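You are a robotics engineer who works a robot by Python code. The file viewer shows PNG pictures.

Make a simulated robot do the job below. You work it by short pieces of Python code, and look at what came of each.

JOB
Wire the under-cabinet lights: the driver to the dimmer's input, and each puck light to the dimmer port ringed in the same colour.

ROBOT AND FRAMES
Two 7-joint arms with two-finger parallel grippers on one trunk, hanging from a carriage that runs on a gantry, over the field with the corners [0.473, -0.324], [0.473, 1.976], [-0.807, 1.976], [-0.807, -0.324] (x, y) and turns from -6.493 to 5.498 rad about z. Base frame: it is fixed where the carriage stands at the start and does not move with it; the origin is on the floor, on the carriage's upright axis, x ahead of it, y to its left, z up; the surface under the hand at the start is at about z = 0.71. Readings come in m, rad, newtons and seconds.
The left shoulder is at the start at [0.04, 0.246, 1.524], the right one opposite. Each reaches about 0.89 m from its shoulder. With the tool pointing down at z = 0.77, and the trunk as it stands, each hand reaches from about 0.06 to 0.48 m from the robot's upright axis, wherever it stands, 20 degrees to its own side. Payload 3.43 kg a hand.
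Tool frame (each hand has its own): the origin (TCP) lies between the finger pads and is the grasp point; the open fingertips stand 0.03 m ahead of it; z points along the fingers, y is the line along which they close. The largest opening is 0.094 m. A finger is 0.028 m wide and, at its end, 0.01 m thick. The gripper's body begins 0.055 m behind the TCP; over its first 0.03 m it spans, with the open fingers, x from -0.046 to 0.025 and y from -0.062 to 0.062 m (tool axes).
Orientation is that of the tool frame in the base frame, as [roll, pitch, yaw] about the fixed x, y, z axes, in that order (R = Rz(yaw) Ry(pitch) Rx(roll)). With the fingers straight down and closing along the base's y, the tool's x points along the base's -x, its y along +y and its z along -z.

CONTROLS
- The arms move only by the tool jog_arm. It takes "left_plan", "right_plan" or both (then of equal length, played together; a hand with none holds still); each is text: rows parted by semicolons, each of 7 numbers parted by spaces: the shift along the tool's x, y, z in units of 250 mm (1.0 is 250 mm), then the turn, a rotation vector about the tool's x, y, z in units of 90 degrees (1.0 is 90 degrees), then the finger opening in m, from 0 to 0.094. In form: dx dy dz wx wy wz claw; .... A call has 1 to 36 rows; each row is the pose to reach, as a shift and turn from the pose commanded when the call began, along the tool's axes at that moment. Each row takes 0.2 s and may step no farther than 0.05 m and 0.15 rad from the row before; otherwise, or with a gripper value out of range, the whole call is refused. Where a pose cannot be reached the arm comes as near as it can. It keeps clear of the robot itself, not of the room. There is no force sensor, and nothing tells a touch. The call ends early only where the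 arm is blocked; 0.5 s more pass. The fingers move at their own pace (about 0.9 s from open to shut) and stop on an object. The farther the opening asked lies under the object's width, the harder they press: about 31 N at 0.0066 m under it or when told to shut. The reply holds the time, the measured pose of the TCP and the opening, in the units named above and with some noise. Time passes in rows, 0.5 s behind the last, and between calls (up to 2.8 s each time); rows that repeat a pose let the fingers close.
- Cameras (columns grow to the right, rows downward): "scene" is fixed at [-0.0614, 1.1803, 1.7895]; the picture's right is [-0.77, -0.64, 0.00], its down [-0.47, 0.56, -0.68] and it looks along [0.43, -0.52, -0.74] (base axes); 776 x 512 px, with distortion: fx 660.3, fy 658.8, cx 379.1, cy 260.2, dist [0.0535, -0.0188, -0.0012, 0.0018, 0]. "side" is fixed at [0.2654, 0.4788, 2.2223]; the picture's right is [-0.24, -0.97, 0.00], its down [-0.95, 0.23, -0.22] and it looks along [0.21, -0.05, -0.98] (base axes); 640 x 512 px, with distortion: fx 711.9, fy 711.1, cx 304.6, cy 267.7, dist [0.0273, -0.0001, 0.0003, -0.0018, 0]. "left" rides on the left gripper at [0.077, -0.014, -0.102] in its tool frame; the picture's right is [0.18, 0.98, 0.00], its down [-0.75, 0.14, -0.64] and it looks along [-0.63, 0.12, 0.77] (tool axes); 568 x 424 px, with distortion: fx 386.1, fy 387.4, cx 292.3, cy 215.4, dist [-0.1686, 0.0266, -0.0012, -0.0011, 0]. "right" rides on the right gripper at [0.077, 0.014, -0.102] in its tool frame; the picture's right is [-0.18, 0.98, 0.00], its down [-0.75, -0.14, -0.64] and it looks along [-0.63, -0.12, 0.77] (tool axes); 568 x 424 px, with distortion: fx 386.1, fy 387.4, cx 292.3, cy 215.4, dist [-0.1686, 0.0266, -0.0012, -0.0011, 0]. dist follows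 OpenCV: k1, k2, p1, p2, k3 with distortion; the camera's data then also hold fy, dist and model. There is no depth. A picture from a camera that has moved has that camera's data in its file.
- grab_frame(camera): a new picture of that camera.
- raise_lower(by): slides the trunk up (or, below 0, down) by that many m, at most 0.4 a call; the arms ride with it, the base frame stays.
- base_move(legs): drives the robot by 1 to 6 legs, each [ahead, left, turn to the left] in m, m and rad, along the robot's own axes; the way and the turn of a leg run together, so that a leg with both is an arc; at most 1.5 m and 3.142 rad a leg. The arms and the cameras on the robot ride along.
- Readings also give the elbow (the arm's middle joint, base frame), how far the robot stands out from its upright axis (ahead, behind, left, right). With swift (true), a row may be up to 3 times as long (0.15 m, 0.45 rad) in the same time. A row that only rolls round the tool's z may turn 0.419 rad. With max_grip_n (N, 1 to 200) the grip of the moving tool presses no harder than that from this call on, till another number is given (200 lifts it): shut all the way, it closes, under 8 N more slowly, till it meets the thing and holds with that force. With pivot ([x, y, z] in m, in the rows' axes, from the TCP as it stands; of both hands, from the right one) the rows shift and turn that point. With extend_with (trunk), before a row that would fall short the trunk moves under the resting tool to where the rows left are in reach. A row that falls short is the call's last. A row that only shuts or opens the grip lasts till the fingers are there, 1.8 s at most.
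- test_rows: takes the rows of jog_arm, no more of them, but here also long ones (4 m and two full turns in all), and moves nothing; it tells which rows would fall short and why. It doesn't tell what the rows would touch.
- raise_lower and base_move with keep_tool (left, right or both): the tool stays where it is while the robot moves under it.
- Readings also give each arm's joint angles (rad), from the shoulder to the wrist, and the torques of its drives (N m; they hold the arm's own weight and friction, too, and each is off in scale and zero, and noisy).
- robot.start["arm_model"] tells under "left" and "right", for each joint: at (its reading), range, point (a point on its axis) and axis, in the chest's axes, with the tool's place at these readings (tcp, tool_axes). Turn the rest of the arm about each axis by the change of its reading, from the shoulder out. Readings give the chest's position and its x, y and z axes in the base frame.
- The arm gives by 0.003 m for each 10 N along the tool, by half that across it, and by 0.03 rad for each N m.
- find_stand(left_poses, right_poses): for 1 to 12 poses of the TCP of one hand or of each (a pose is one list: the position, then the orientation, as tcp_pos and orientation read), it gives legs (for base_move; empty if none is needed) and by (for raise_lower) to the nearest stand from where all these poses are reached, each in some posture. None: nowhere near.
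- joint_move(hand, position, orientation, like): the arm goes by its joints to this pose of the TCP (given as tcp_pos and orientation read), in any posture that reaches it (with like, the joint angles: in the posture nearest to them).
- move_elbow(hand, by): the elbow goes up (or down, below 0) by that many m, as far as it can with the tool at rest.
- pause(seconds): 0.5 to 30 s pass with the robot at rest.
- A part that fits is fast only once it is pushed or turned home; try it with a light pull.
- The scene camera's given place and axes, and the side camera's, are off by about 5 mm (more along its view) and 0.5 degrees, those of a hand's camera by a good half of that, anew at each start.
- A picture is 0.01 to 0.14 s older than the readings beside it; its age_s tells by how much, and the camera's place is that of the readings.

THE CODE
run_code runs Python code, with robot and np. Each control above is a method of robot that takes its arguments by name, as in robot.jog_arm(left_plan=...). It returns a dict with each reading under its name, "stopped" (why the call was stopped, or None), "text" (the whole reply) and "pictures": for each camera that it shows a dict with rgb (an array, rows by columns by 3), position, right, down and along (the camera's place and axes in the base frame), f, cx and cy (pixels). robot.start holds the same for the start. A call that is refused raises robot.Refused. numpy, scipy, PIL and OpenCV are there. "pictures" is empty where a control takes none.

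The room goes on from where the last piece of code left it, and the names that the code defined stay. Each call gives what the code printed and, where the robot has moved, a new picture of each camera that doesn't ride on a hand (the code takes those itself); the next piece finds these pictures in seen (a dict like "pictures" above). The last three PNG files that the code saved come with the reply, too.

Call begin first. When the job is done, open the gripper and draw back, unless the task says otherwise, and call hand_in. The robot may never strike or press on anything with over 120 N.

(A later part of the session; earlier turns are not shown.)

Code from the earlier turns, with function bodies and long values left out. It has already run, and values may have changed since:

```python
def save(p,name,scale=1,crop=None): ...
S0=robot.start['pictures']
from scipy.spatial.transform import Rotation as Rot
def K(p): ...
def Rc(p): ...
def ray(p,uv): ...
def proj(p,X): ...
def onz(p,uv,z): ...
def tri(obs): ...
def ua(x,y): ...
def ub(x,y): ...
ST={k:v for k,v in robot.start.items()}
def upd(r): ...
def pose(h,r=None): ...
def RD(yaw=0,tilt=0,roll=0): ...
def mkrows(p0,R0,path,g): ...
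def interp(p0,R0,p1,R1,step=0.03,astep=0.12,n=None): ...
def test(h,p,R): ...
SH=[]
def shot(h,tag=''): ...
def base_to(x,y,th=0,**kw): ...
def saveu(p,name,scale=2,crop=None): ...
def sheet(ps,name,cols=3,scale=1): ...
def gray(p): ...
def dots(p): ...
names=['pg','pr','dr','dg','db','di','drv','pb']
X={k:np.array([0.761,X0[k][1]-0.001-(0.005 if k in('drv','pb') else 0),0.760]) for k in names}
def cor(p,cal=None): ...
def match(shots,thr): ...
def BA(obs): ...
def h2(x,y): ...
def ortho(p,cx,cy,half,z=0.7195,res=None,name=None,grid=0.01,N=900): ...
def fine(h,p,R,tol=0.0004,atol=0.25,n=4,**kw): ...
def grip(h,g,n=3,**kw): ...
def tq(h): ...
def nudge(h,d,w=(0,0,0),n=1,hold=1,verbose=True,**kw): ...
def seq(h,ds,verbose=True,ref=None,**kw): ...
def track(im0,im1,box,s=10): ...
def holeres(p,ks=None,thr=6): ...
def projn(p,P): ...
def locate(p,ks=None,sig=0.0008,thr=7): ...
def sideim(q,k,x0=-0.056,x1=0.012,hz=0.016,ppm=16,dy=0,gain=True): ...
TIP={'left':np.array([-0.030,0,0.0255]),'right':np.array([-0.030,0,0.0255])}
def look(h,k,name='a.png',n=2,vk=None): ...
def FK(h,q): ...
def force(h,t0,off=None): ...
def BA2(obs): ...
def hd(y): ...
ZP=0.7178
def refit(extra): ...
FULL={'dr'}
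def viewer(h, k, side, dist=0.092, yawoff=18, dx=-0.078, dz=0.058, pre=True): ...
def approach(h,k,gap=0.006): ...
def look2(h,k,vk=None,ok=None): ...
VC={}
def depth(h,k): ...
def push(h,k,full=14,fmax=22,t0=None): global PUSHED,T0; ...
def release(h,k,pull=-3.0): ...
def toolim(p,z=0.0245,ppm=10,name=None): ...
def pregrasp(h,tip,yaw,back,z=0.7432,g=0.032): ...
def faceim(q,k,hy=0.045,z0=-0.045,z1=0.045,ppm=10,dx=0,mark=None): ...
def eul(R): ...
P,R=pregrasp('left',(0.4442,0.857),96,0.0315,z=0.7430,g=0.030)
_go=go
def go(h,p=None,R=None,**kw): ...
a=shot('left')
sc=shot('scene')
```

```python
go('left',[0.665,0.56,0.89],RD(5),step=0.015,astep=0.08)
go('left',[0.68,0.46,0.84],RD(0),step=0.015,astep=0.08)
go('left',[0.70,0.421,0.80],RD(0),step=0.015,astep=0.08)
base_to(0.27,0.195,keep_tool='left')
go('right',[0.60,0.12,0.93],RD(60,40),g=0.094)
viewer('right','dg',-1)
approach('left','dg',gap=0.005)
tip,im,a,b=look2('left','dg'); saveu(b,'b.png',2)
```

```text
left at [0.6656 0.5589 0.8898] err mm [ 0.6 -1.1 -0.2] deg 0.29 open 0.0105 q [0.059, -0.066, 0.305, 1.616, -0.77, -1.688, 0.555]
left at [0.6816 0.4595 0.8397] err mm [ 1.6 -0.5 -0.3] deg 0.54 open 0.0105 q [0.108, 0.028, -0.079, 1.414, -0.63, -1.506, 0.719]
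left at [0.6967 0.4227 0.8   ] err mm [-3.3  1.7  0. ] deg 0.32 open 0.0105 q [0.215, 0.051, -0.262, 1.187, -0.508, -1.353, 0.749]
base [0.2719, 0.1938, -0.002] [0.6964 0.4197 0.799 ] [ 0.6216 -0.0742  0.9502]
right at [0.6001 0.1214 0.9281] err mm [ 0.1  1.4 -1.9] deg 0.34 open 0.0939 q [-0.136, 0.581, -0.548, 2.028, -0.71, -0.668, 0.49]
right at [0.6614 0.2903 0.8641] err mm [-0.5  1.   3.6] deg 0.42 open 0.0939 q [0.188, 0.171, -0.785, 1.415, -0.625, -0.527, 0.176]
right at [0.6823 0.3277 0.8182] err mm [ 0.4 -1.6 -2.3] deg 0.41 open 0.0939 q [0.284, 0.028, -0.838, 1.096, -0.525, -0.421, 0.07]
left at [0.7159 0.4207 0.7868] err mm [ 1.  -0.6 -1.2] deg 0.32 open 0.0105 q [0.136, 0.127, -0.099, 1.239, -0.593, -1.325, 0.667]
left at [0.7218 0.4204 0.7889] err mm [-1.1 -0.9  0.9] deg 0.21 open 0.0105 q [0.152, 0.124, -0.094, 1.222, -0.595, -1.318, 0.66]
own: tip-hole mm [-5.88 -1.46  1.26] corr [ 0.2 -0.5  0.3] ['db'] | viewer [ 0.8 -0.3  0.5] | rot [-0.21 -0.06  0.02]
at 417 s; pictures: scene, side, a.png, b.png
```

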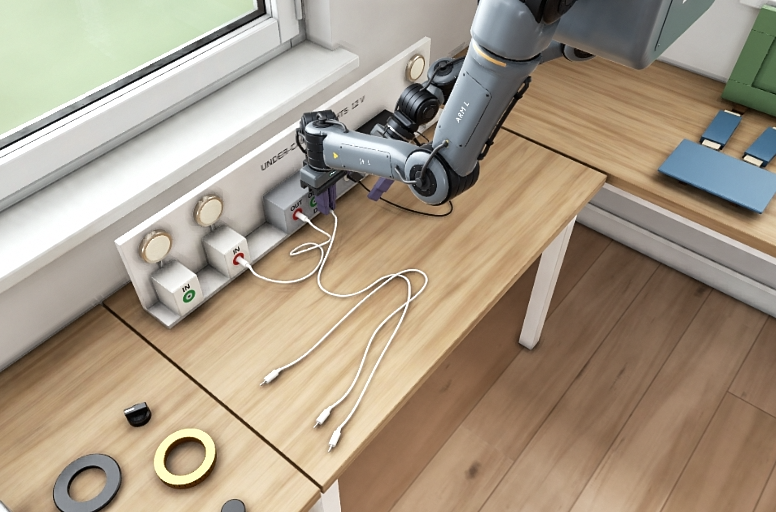

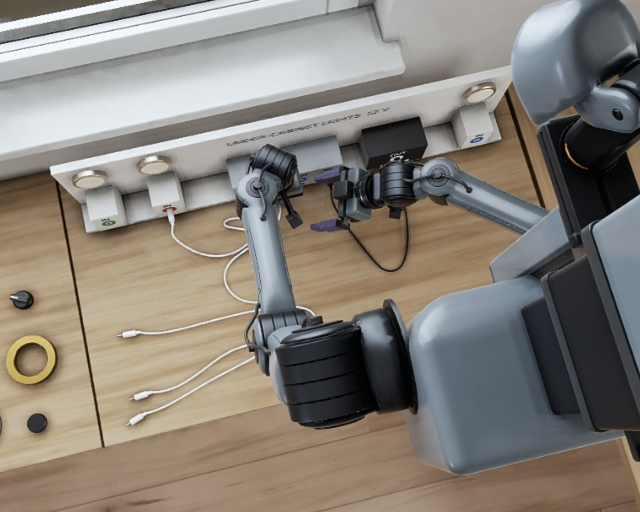

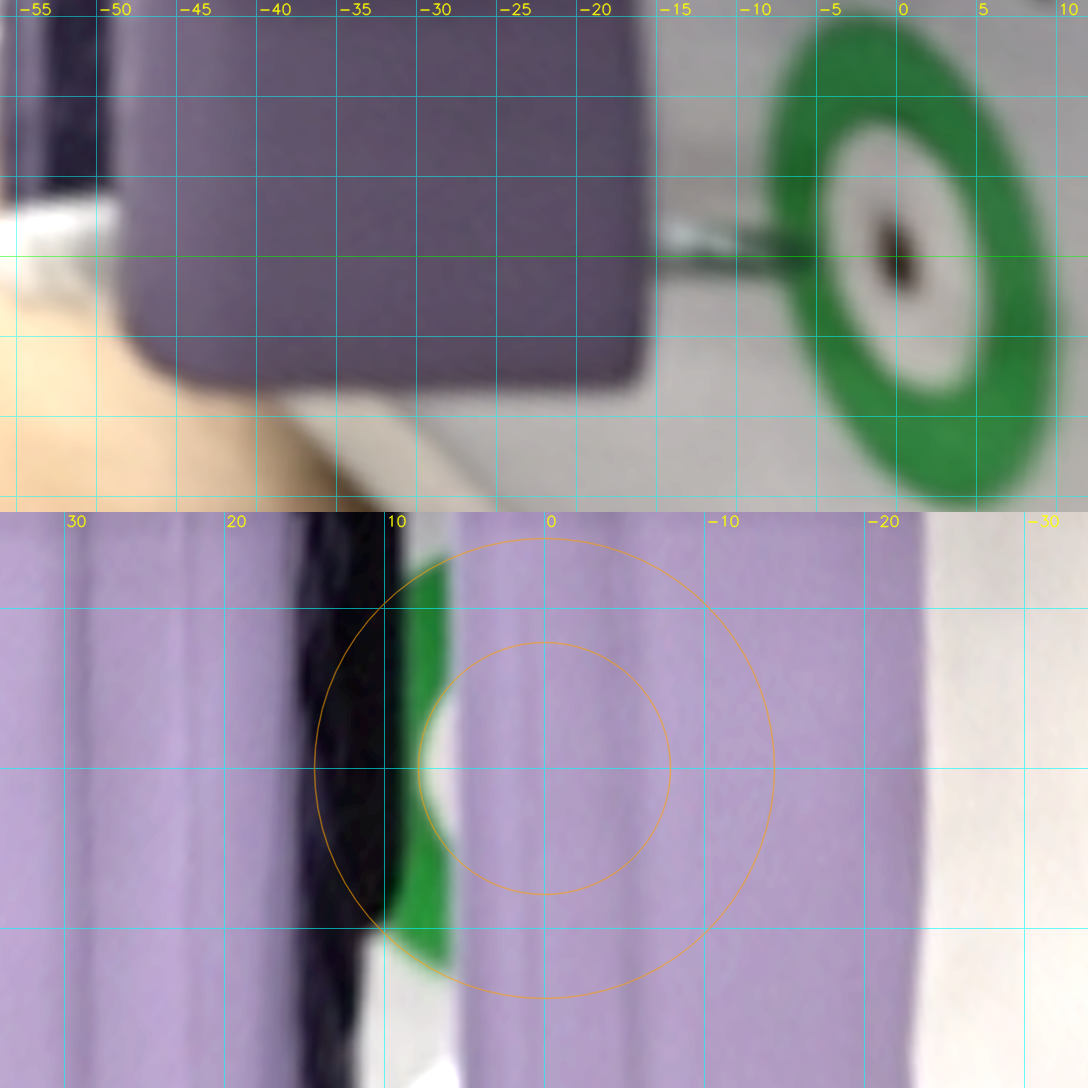

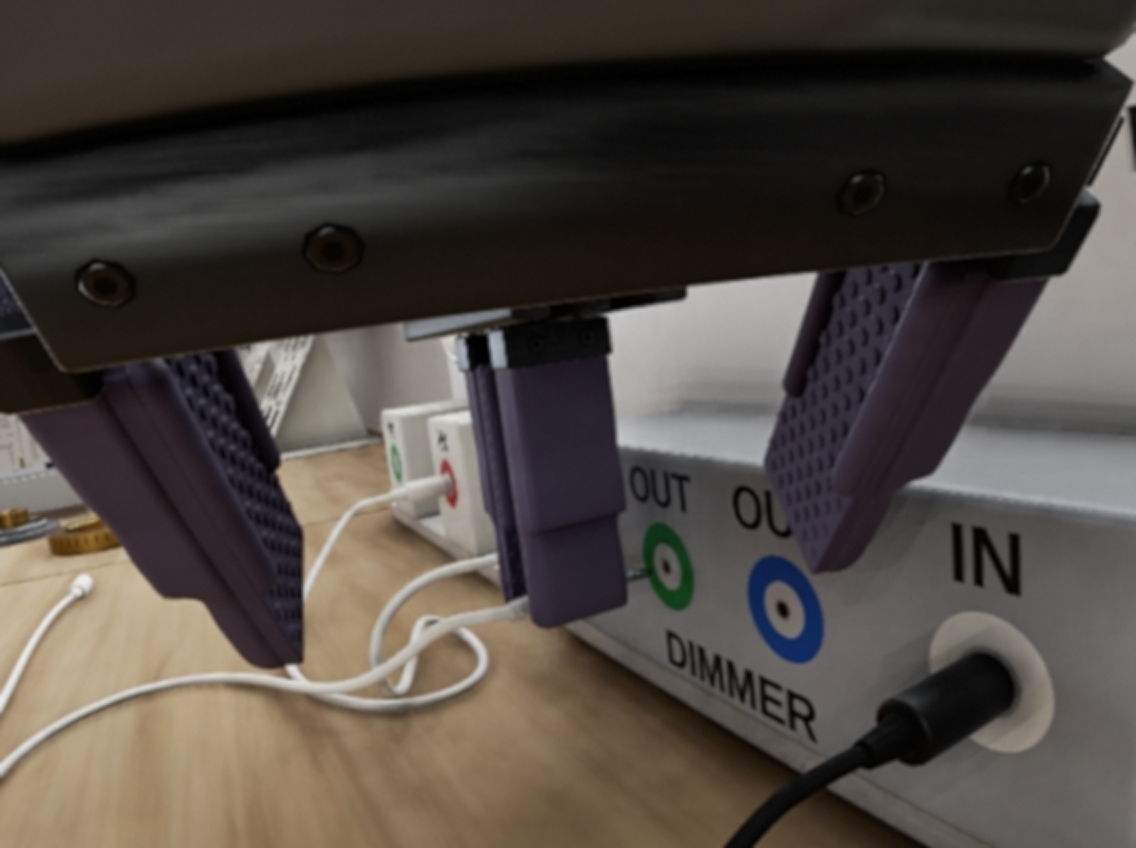

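```python
TIP['left']=np.array([-0.032,0,0.026])
nudge('left',[0.003,0.0012,-0.0004],n=3)
tip,im,a,b=look2('left','dg')
```

```text
cmd [ 3.   1.2 -0.4] got [ 5.1  2.8 -1.3] rot [0. 0. 0.] at [0.7269 0.4232 0.7876] tq [13.5   0.82  0.49  7.44  0.01 -0.08]
own: tip-hole mm [-1.08  0.92 -0.67] corr [-0.1 -0.9  0.2] ['db'] | viewer [ 0.8 -0.3  0.5] | rot [-0.21 -0.06  0.02]
at 418 s; pictures: scene, side, a.png
```

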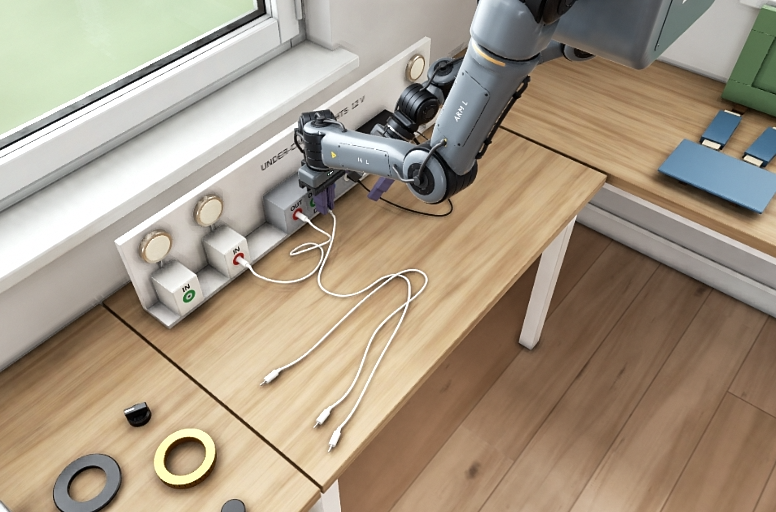

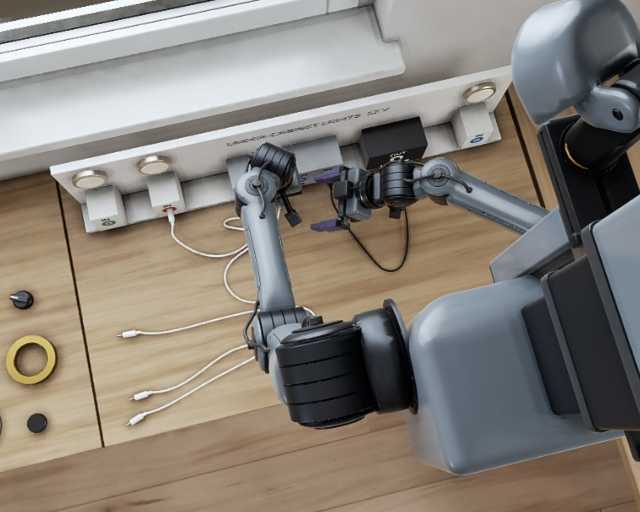

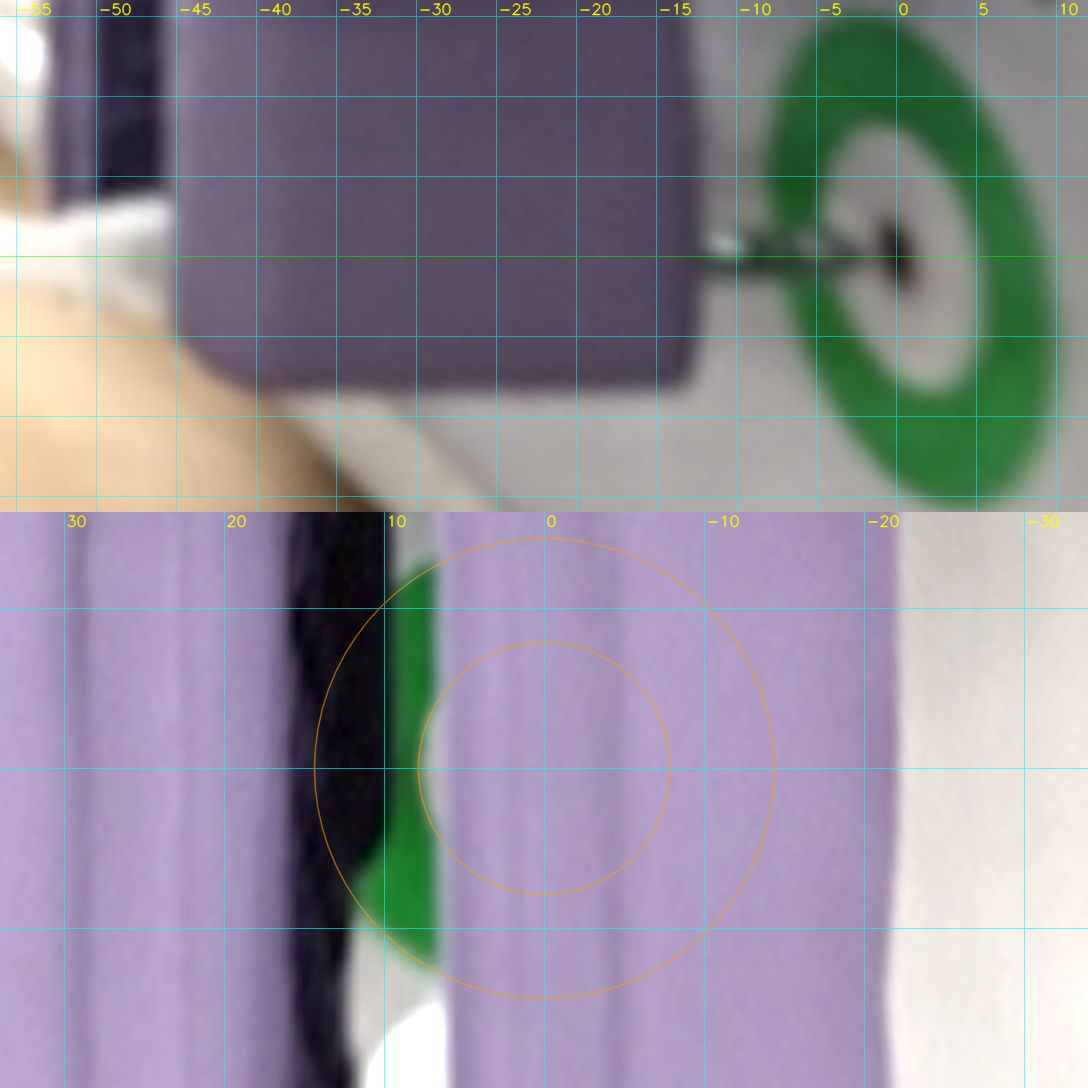

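```python
nudge('left',[0.0,-0.0008,0.0],n=1)
tip,im,a,b=look2('left','dg')
ok=push('left','dg'); print(ok)
if ok:
    release('left','dg')
tip,im,a,b=look2('left','dg'); saveu(b,'b.png',2)
```

```text
cmd [ 0.  -0.8  0. ] got [-1.3 -1.7 -0.4] rot [0. 0. 0.] at [0.7256 0.4215 0.7872] tq [13.41  0.83  0.24  7.64  0.06 -0.1 ]
own: tip-hole mm [-1.65 -0.16 -0.63] corr [ 0.6 -0.3  0.7] ['db'] | viewer [ 0.8 -0.3  0.5] | rot [-0.21 -0.06  0.02]
2 depth [ 0.3  0.7 -0.7] F [ 0.1 -0.1  0.1]
4 depth [ 1.3  0.  -0.3] F [ 0.5  0.1 -0.4]
6 depth [ 2.2 -0.5  0.5] F [ 1.9  0.7 -2. ]
8 depth [ 3.9 -0.1  0.4] F [ 3.2  1.4 -2. ]
10 depth [5.2 0.5 1.3] F [ 3.6  1.9 -2.5]
12 depth [7.3 0.2 1.4] F [ 4.1  1.3 -1.9]
14 depth [9.4 0.3 1. ] F [ 7.8  1.3 -5.9]
16 depth [9.5 0.3 1. ] F [ 8.6  1.7 -5.1]
18 depth [8.7 0.  0.2] F [11.2  2.  -7.5]
20 depth [12.4 -1.  -1. ] F [ 9.5  1.2 -5.7]
22 depth [13.3  0.9 -0.3] F [10.9  1.7 -5.2]
24 depth [13.3  0.8 -0.3] F [14.1  1.6 -7.8]
True
ease [13.4  0.8 -0.4] [13.6  1.7 -9.1]
ease [13.4  0.9 -0.3] [ 8.6  2.4 -5.2]
ease [13.3  0.9 -0.3] [ 6.5  1.1 -5.4]
ease [13.2  0.8 -0.2] [-0.3  1.6  0.8]
ease [13.2  0.9 -0.2] [-2.3  2.4  1.5]
ease [13.8 -0.5  0.4] [-5.6  1.8  3.1]
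re-press [ 6.4475  1.5739 -3.3422] [13.8804 -0.4945  0.2821]
[ 0.4071  0.4435 -0.0221]
left opening 0.0333 [0.7415 0.4208 0.7887]
held in pull: True
own: tip-hole mm [ 5.68  1.89 48.61] corr [-0.2  0.8 -0.3] ['db'] | viewer [ 0.8 -0.3  0.5] | rot [ 0.03 -0.23 -0.03]
at 438 s; pictures: scene, side, a.png, b.png
```

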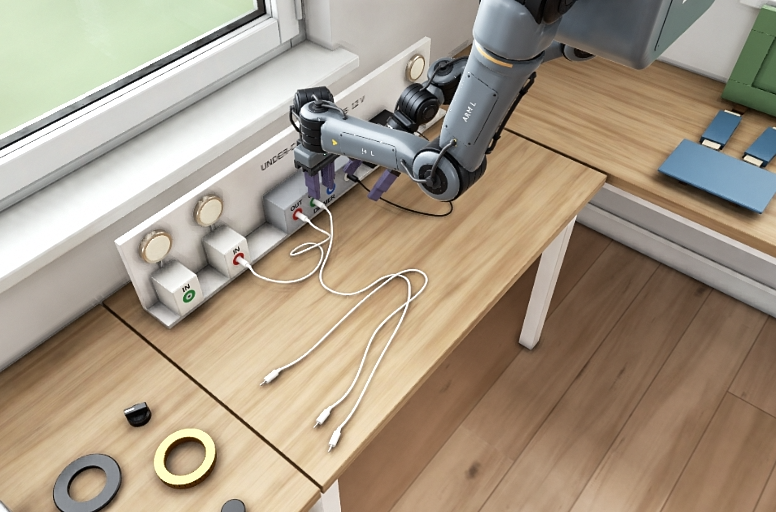

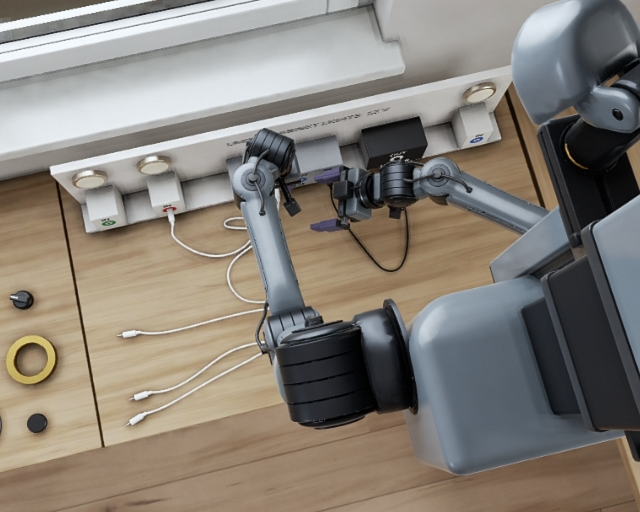

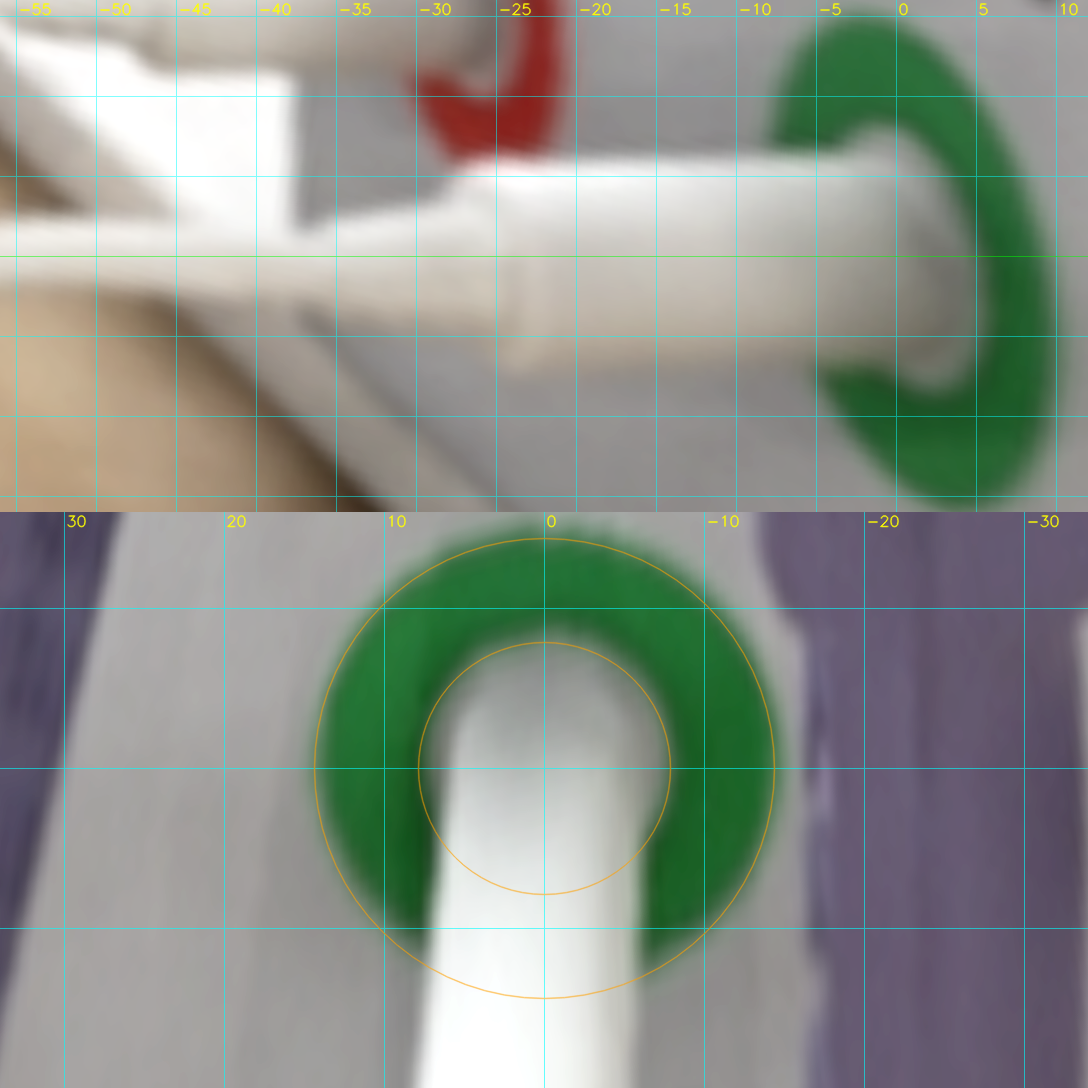

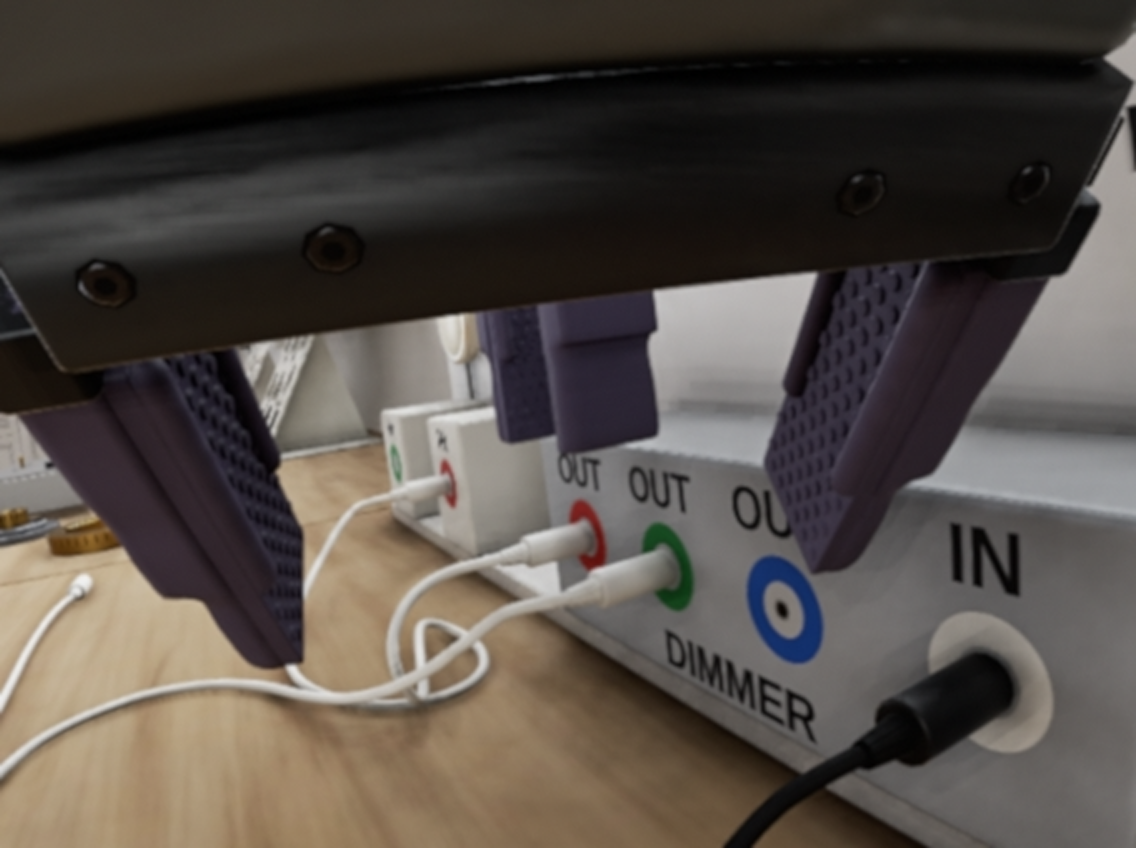

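```python
go('right',[0.60,0.15,0.92],RD(60,40))
go('left',[0.62,0.46,0.89],RD(10))
base_to(0.16,0.42)
go('left',[0.525,0.785,0.80],RD(86),g=0.06); a=shot('left')
ortho(cor(a),0.525,0.79,0.05,z=ZP,name='b.png')
```

```text
right at [0.5986 0.1497 0.922 ] err mm [-1.4 -0.3  2. ] deg 0.32 open 0.0939 q [-0.11, 0.525, -0.604, 1.988, -0.668, -0.702, 0.454]
left at [0.6197 0.4598 0.89  ] err mm [-0.3 -0.2  0. ] deg 0.12 open 0.0333 q [-0.182, -0.138, 0.302, 1.874, -0.738, -1.686, 0.59]
base [0.1572, 0.4151, -0.005] [0.5074 0.6826 0.889 ] [0.4862 0.3711 0.9216]
left at [0.524  0.7865 0.8008] err mm [-1.   1.5  0.8] deg 0.33 open 0.0597 q [-0.094, -0.021, 0.375, 1.52, -0.124, -1.424, 1.253]
at 446 s; pictures: scene, side, b.png
```

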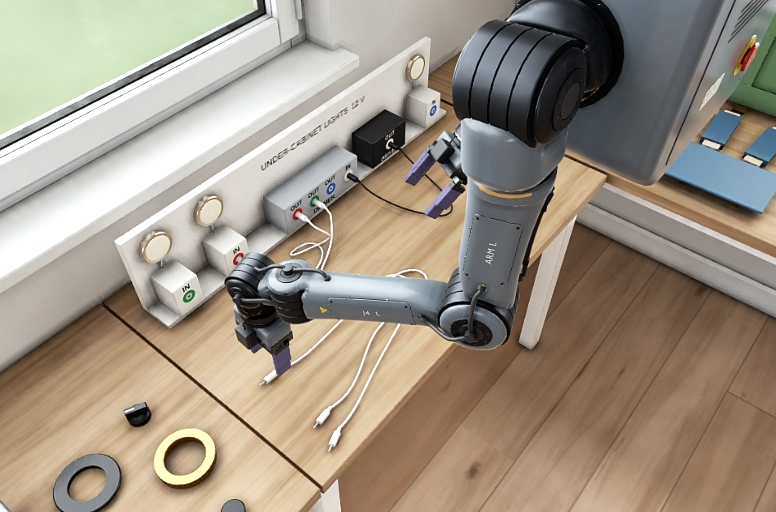

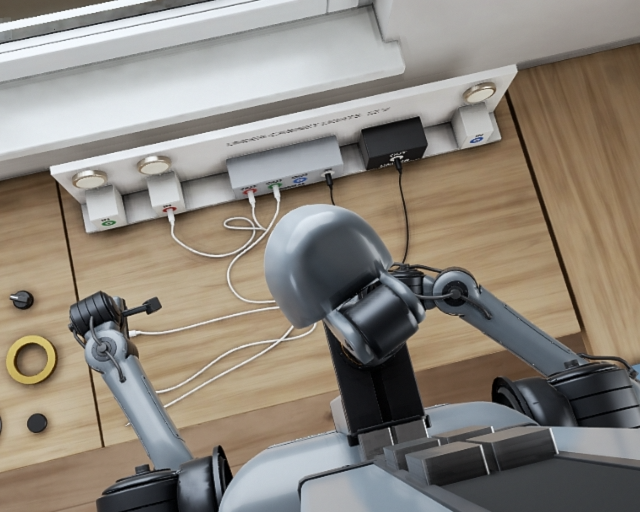

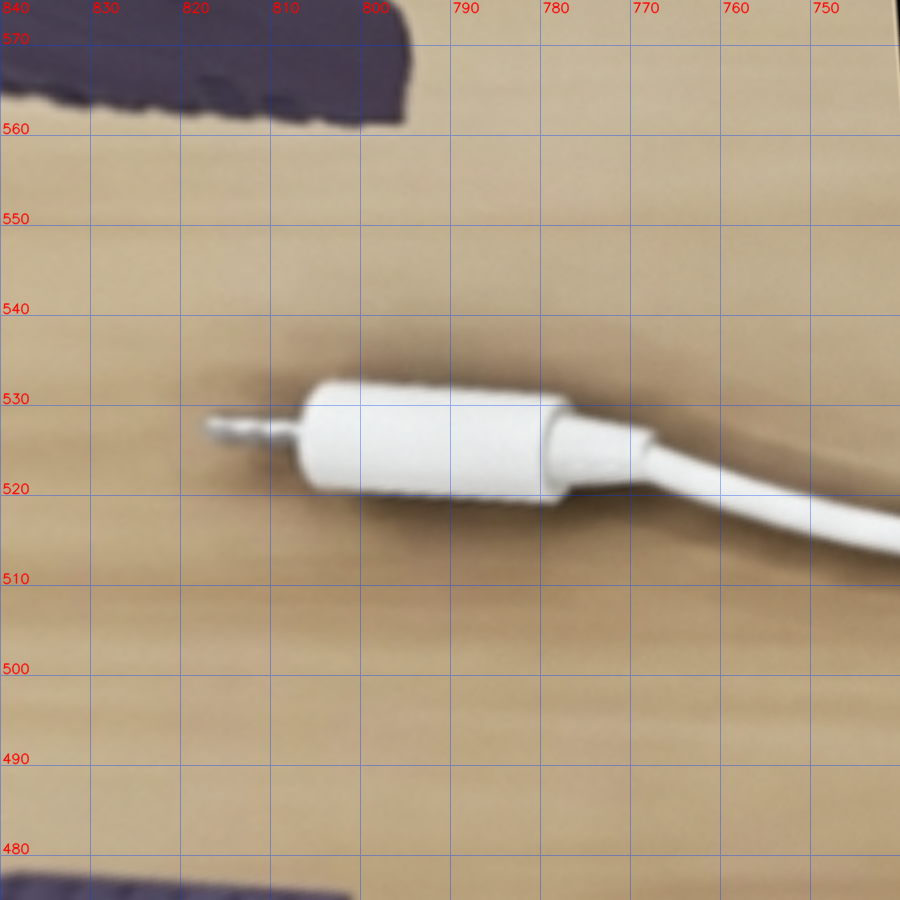

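```python
go('right',[0.50,0.12,0.95],RD(30,25))
P,R=pregrasp('left',(0.5277,0.8175),86,0.0315,z=0.7430,g=0.030)
```

```text
right at [0.5012 0.1209 0.9507] err mm [1.2 0.9 0.7] deg 0.38 open 0.0939 q [-0.316, 0.941, -0.155, 2.124, -0.911, -0.66, 1.133]
left at [0.5255 0.7872 0.7793] err mm [-0.   1.1  1.3] deg 0.28 open 0.0298 q [-0.084, -0.005, 0.36, 1.443, -0.11, -1.356, 1.253]
left at [0.5259 0.7838 0.7549] err mm [ 0.4 -2.3 -0.1] deg 0.28 open 0.0298 q [-0.054, 0.007, 0.351, 1.339, -0.098, -1.293, 1.25]
left at [0.5267 0.787  0.7432] err mm [1.2 0.9 0.2] deg 0.22 open 0.0298 q [-0.047, 0.031, 0.339, 1.292, -0.147, -1.258, 1.307]
F [ 0.1386  0.2343 -0.5982]
at 452 s; pictures: scene, side, a.png
```

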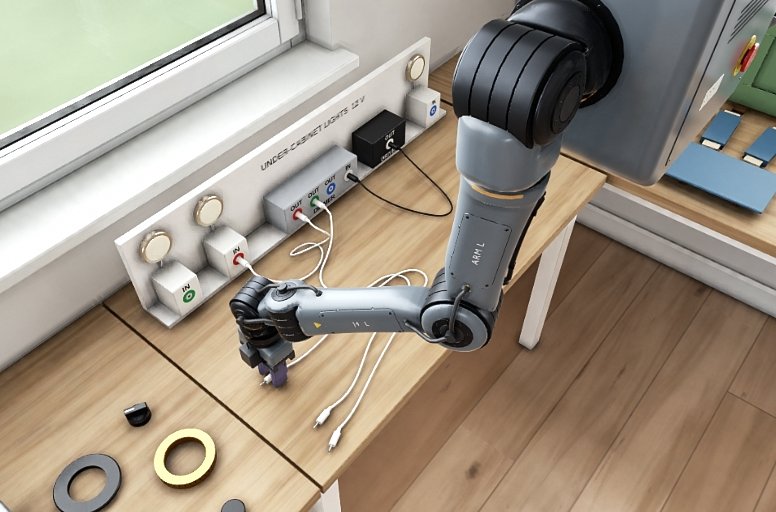

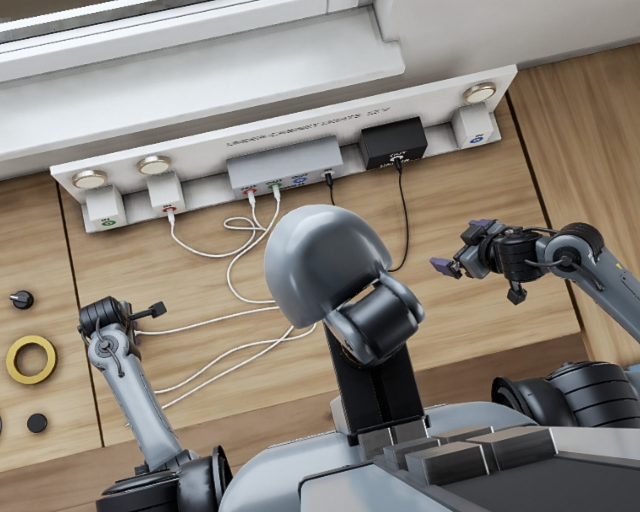

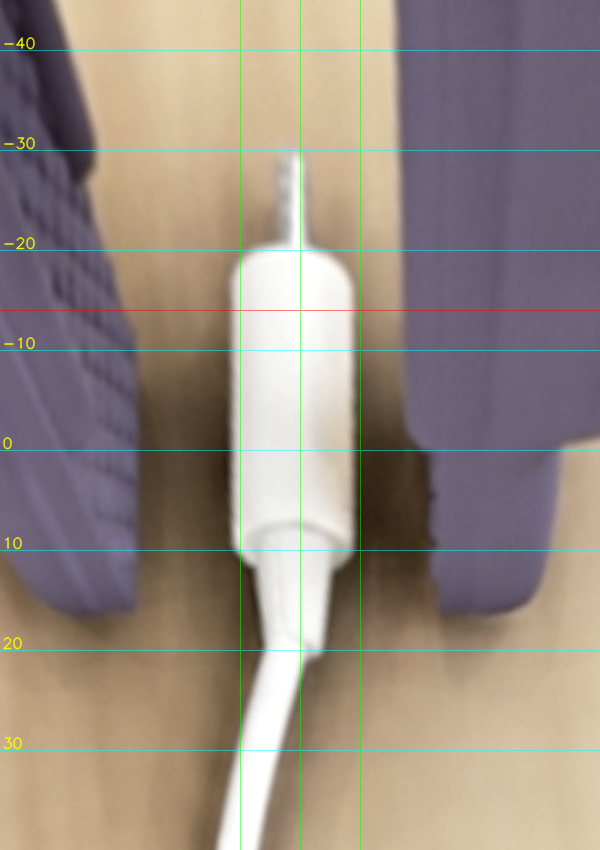

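```python
nudge('left',list(-0.001*hd(86)))
grip('left',0.0)
TIP['left']=np.array([-0.0315,0,0.0255])
go('left',P+[0,-0.002,0.03],R,step=0.01)
go('left',[0.55,0.74,0.88],RD(75),step=0.015,astep=0.08)
go('left',[0.58,0.62,0.98],RD(50,10),step=0.015,astep=0.08)
base_to(0.2,0.2,keep_tool='left')
go('left',[0.61,0.45,1.04],RD(15,20),step=0.015,astep=0.08)
sc=shot('scene'); save(sc,'a.png',3,(200,130,480,460))
go('left',[0.63,0.30,1.02],RD(-10,15),step=0.015,astep=0.08)
sc=shot('scene'); save(sc,'b.png',3,(200,130,480,460))
```

```text
cmd [-0.1 -1.  -0. ] got [ 0.  -1.6 -0.7] rot [-0.01 -0.11  0.  ] at [0.5267 0.7854 0.7425] tq [ 8.38  3.27 -0.77  7.51  0.09 -0.05]
left opening 0.0104 [0.5265 0.7853 0.7425]
left at [0.5238 0.7854 0.7726] err mm [-1.7  1.3 -0.4] deg 0.11 open 0.0104 q [-0.08, 0.007, 0.354, 1.422, -0.154, -1.347, 1.302]
left at [0.5499 0.738  0.879 ] err mm [-0.1 -2.  -1. ] deg 0.33 open 0.0104 q [-0.084, -0.038, 0.269, 1.737, -0.202, -1.648, 1.236]
left at [0.581  0.6198 0.9826] err mm [ 1.  -0.2  2.6] deg 0.32 open 0.0104 q [-0.007, 0.075, -0.164, 1.95, -0.286, -1.857, 1.314]
base [0.201, 0.2015, 0.007] [0.5829 0.623  0.9815] [ 0.5479 -0.0906  0.9496]
left at [0.6089 0.4505 1.0405] err mm [-1.1  0.5  0.5] deg 0.20 open 0.0104 q [-0.138, -0.052, 0.089, 2.222, -0.51, -1.761, 0.641]
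left at [0.6297 0.3015 1.0202] err mm [-0.3  1.5  0.2] deg 0.26 open 0.0104 q [-0.014, -0.115, -0.202, 2.007, -0.597, -1.784, 0.579]
at 471 s; pictures: scene, side, a.png, b.png
```

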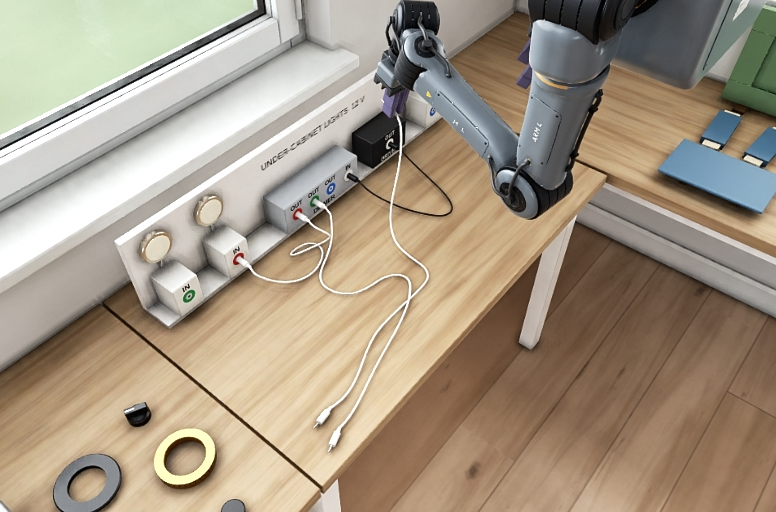

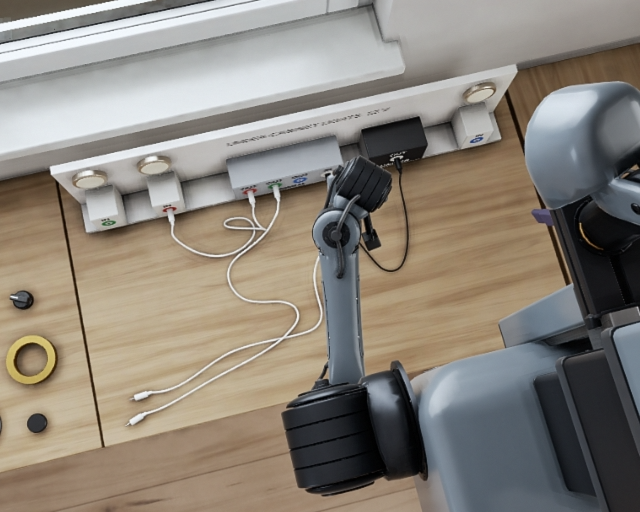

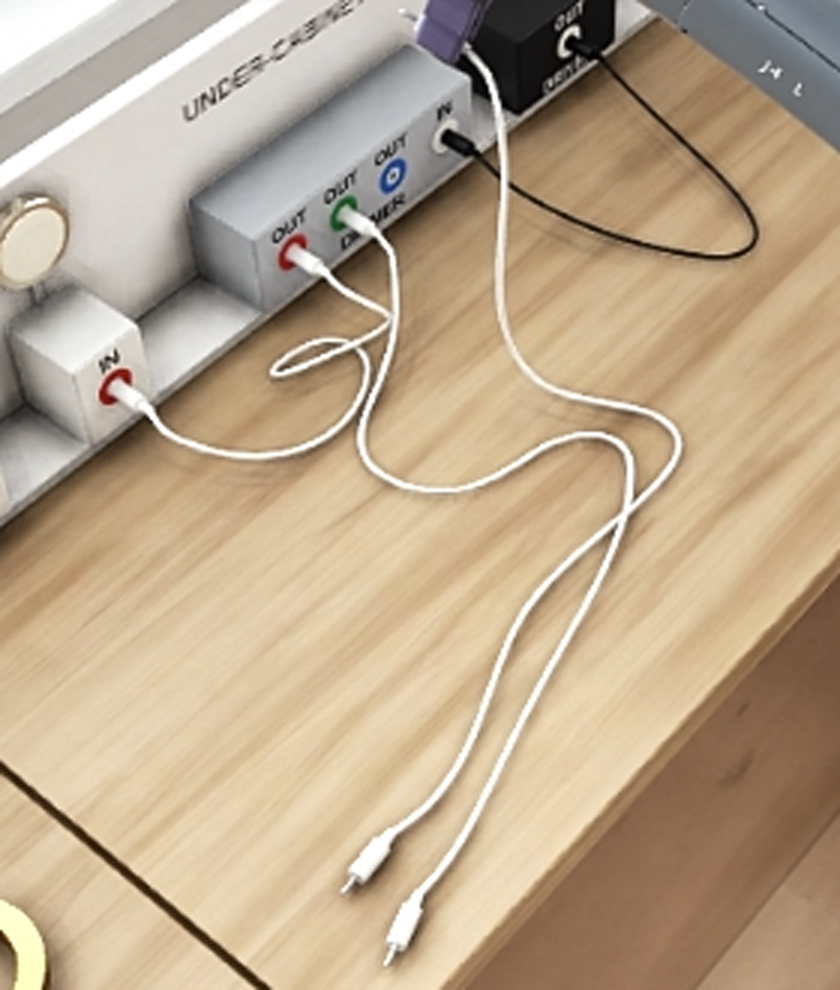

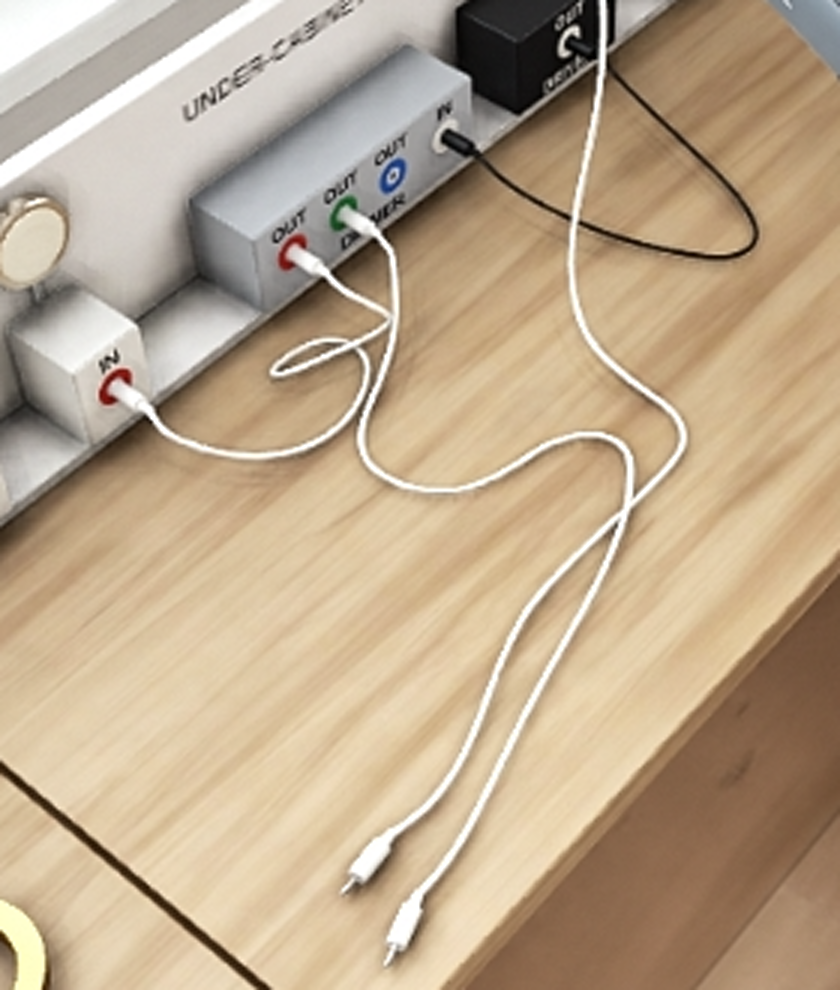

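```python
go('left',[0.63,0.27,0.90],RD(-10,0),step=0.015,astep=0.08)
go('left',[0.67,0.33,0.83],RD(0),step=0.015,astep=0.08)
go('left',[0.70,0.366,0.80],RD(0),step=0.015,astep=0.08)
base_to(0.27,0.14,keep_tool='left')
go('right',[0.60,0.07,0.93],RD(60,40),g=0.094)
viewer('right','db',-1)
approach('left','db',gap=0.005)
tip,im,a,b=look2('left','db'); saveu(b,'b.png',2)
```

```text
left at [0.6303 0.2703 0.9016] err mm [0.3 0.3 1.6] deg 0.12 open 0.0104 q [0.105, -0.094, -0.286, 1.552, -0.522, -1.693, 0.637]
left at [0.6696 0.3283 0.8288] err mm [-0.4 -1.7 -1.2] deg 0.43 open 0.0104 q [0.204, -0.007, -0.239, 1.265, -0.431, -1.461, 0.66]
left at [0.701  0.3664 0.799 ] err mm [ 1.   0.4 -1. ] deg 0.23 open 0.0105 q [0.314, 0.033, -0.225, 1.049, -0.414, -1.328, 0.602]
base [0.269, 0.1404, -0.007] [0.7018 0.3667 0.8013] [ 0.6154 -0.1545  0.9497]
right at [0.5995 0.0696 0.9305] err mm [-0.5 -0.4  0.5] deg 0.18 open 0.0939 q [-0.131, 0.592, -0.559, 2.035, -0.707, -0.667, 0.501]
right at [0.6624 0.2365 0.8605] err mm [ 0.5  2.3 -0. ] deg 0.48 open 0.0939 q [0.194, 0.175, -0.792, 1.407, -0.625, -0.522, 0.185]
right at [0.6825 0.2721 0.822 ] err mm [ 0.6 -2.1  1.5] deg 0.45 open 0.0939 q [0.276, 0.044, -0.841, 1.121, -0.518, -0.417, 0.079]
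left at [0.7151 0.367  0.7896] err mm [-0.3  0.8  1.6] deg 0.28 open 0.0105 q [0.119, 0.115, -0.091, 1.262, -0.559, -1.335, 0.625]
left at [0.7236 0.3657 0.7877] err mm [ 0.2 -0.5 -0.3] deg 0.27 open 0.0105 q [0.15, 0.11, -0.089, 1.222, -0.555, -1.33, 0.616]
own: tip-hole mm [-4.88 -0.56 -0.42] corr [0. 0. 0.] [] | viewer [ 0.4 -0.3 -0.1] | rot [-0.21  0.17 -0.02]
at 486 s; pictures: scene, side, a.png, b.png
```

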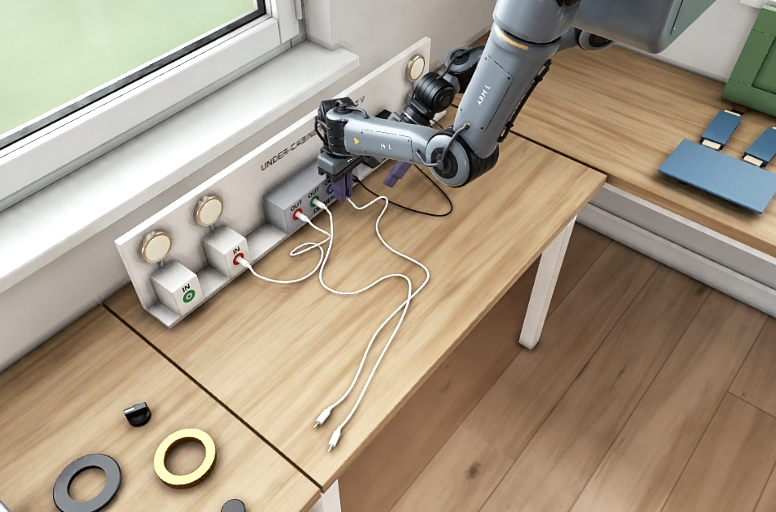

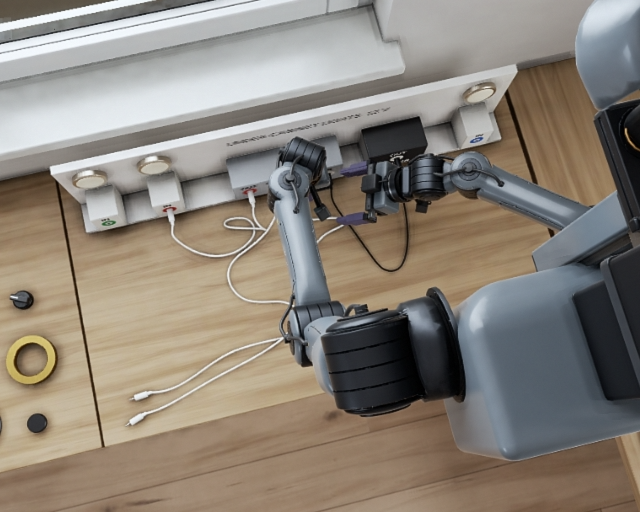

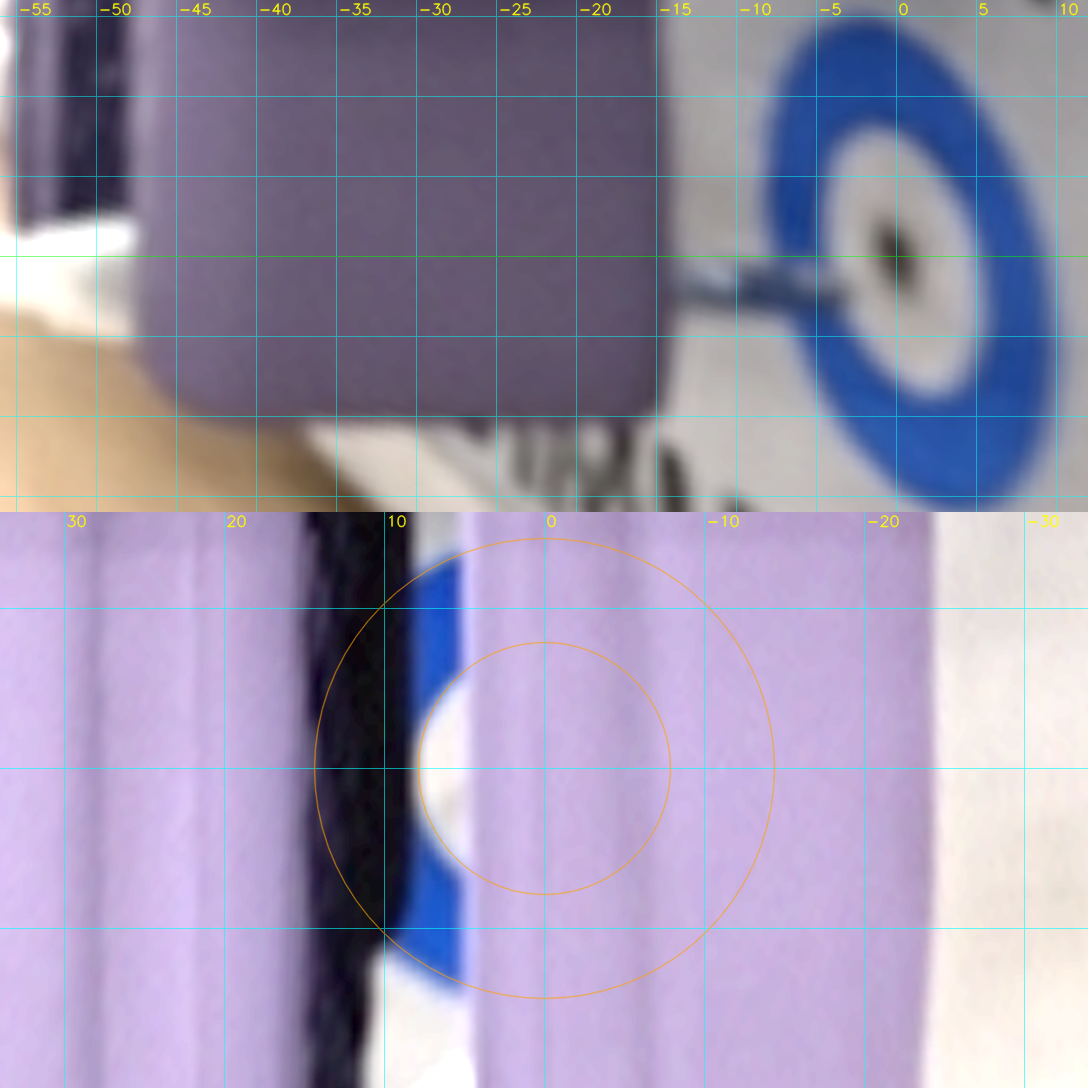

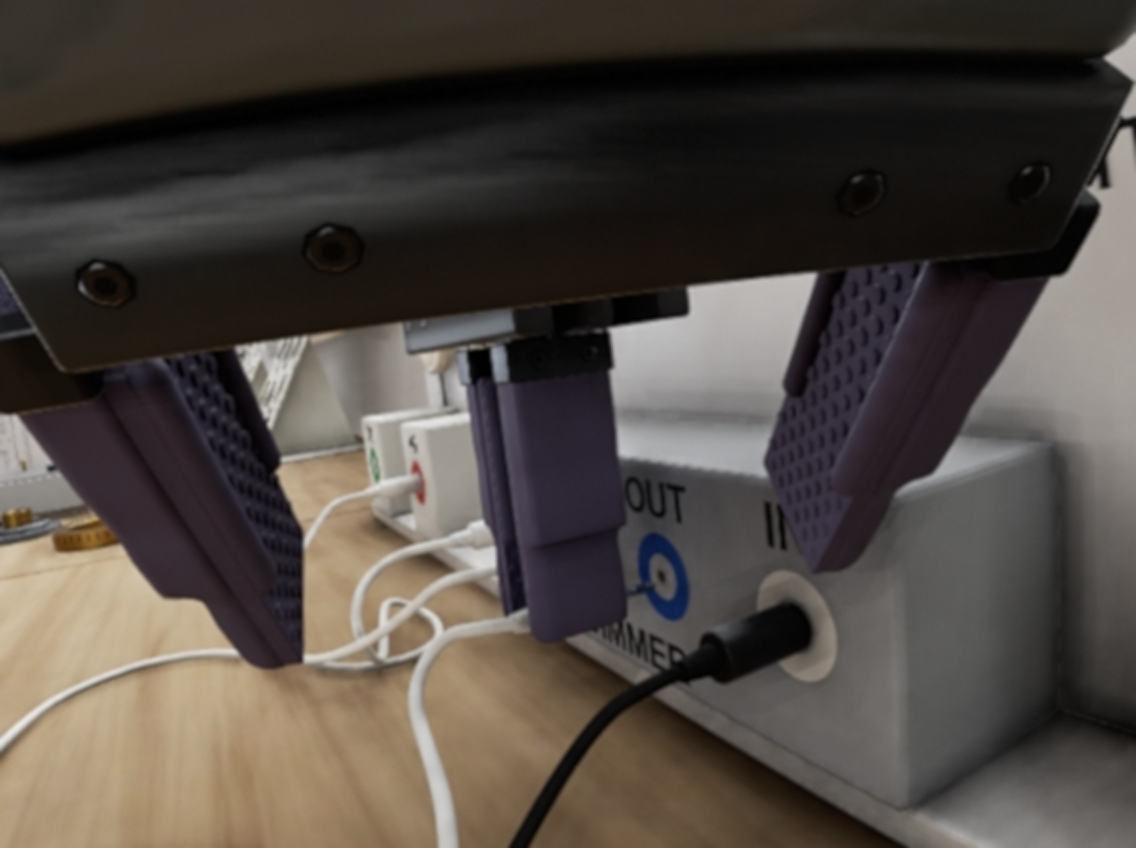

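```python
OFF={}
for h in('left','right'):
    L=np.array([s['tcp'][1].T@(s['position']-s['tcp'][0]) for s in SH if s['hand']==h]); 
    Rr=Rot.from_matrix([s['tcp'][1].T@Rc(s) for s in SH if s['hand']==h]).mean().as_matrix()
    OFF[h]=(np.median(L,0),Rr); print(h,OFF[h][0],L.std(0))
def tcpcam(s):
    o,Rr=OFF[s['hand']]; R=Rc(s)@Rr.T; return s['position']-R@o,R
_shot=shot
def shot(h,tag=''):
    p=_shot(h,tag)
    if h in OFF: p['tcp']=tcpcam(p)
    return p
def look2(h,k,vk=None,ok=None):
    o='right' if h=='left' else 'left'
    A_=[shot(h) for i in range(2)];B_=[shot(o) for i in range(2)]
    a=dict(A_[-1]);a['rgb']=np.mean([s['rgb'] for s in A_],0).astype(np.uint8)
    b=dict(B_[-1]);b['rgb']=np.mean([s['rgb'] for s in B_],0).astype(np.uint8)
    free=[n for n in names if n not in FULL]
    qa,d,H=locate(a,ok or [n for n in free if n!=k] or [k]); p1,R1=a['tcp']
    tip=p1+d+R1@TIP[h]-X[k]
    qb,db,Hb=locate(b,[k],sig=0.003)
    if k in Hb and k not in VC: VC[k]=qb['position']
    if k in VC: qb['position']=VC[k]
    print('own: tip-hole mm',np.round(tip*1e3,2),'corr',np.round(d*1e3,1),list(H),'| viewer',np.round(db*1e3,1),list(Hb),'| rot',np.round(np.degrees(Rot.from_matrix(R1@RD(0).T).as_rotvec()),2))
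    im=sideim(qb,k); f=faceim(qa,k,hy=0.034,z0=-0.02,z1=0.016,ppm=16)
    w=min(im.shape[1],f.shape[1]); out=np.vstack([im[:,:w],f[:,:w]]); save(out,'a.png')
    return tip,im,a,b
VC={}
tip,im,a,b=look2('left','db'); save(toolim(a,z=0.026),'b.png')
```

```text
left [ 0.0773 -0.0144 -0.1018] [0.0008 0.0008 0.0008]
right [ 0.078   0.0145 -0.1013] [0.0007 0.0007 0.0009]
own: tip-hole mm [-5.19 -0.76 -1.  ] corr [0. 0. 0.] [] | viewer [ 0.4 -0.3 -0.1] ['db'] | rot [-0.25  0.33  0.07]
at 486 s; pictures: a.png, b.png
```

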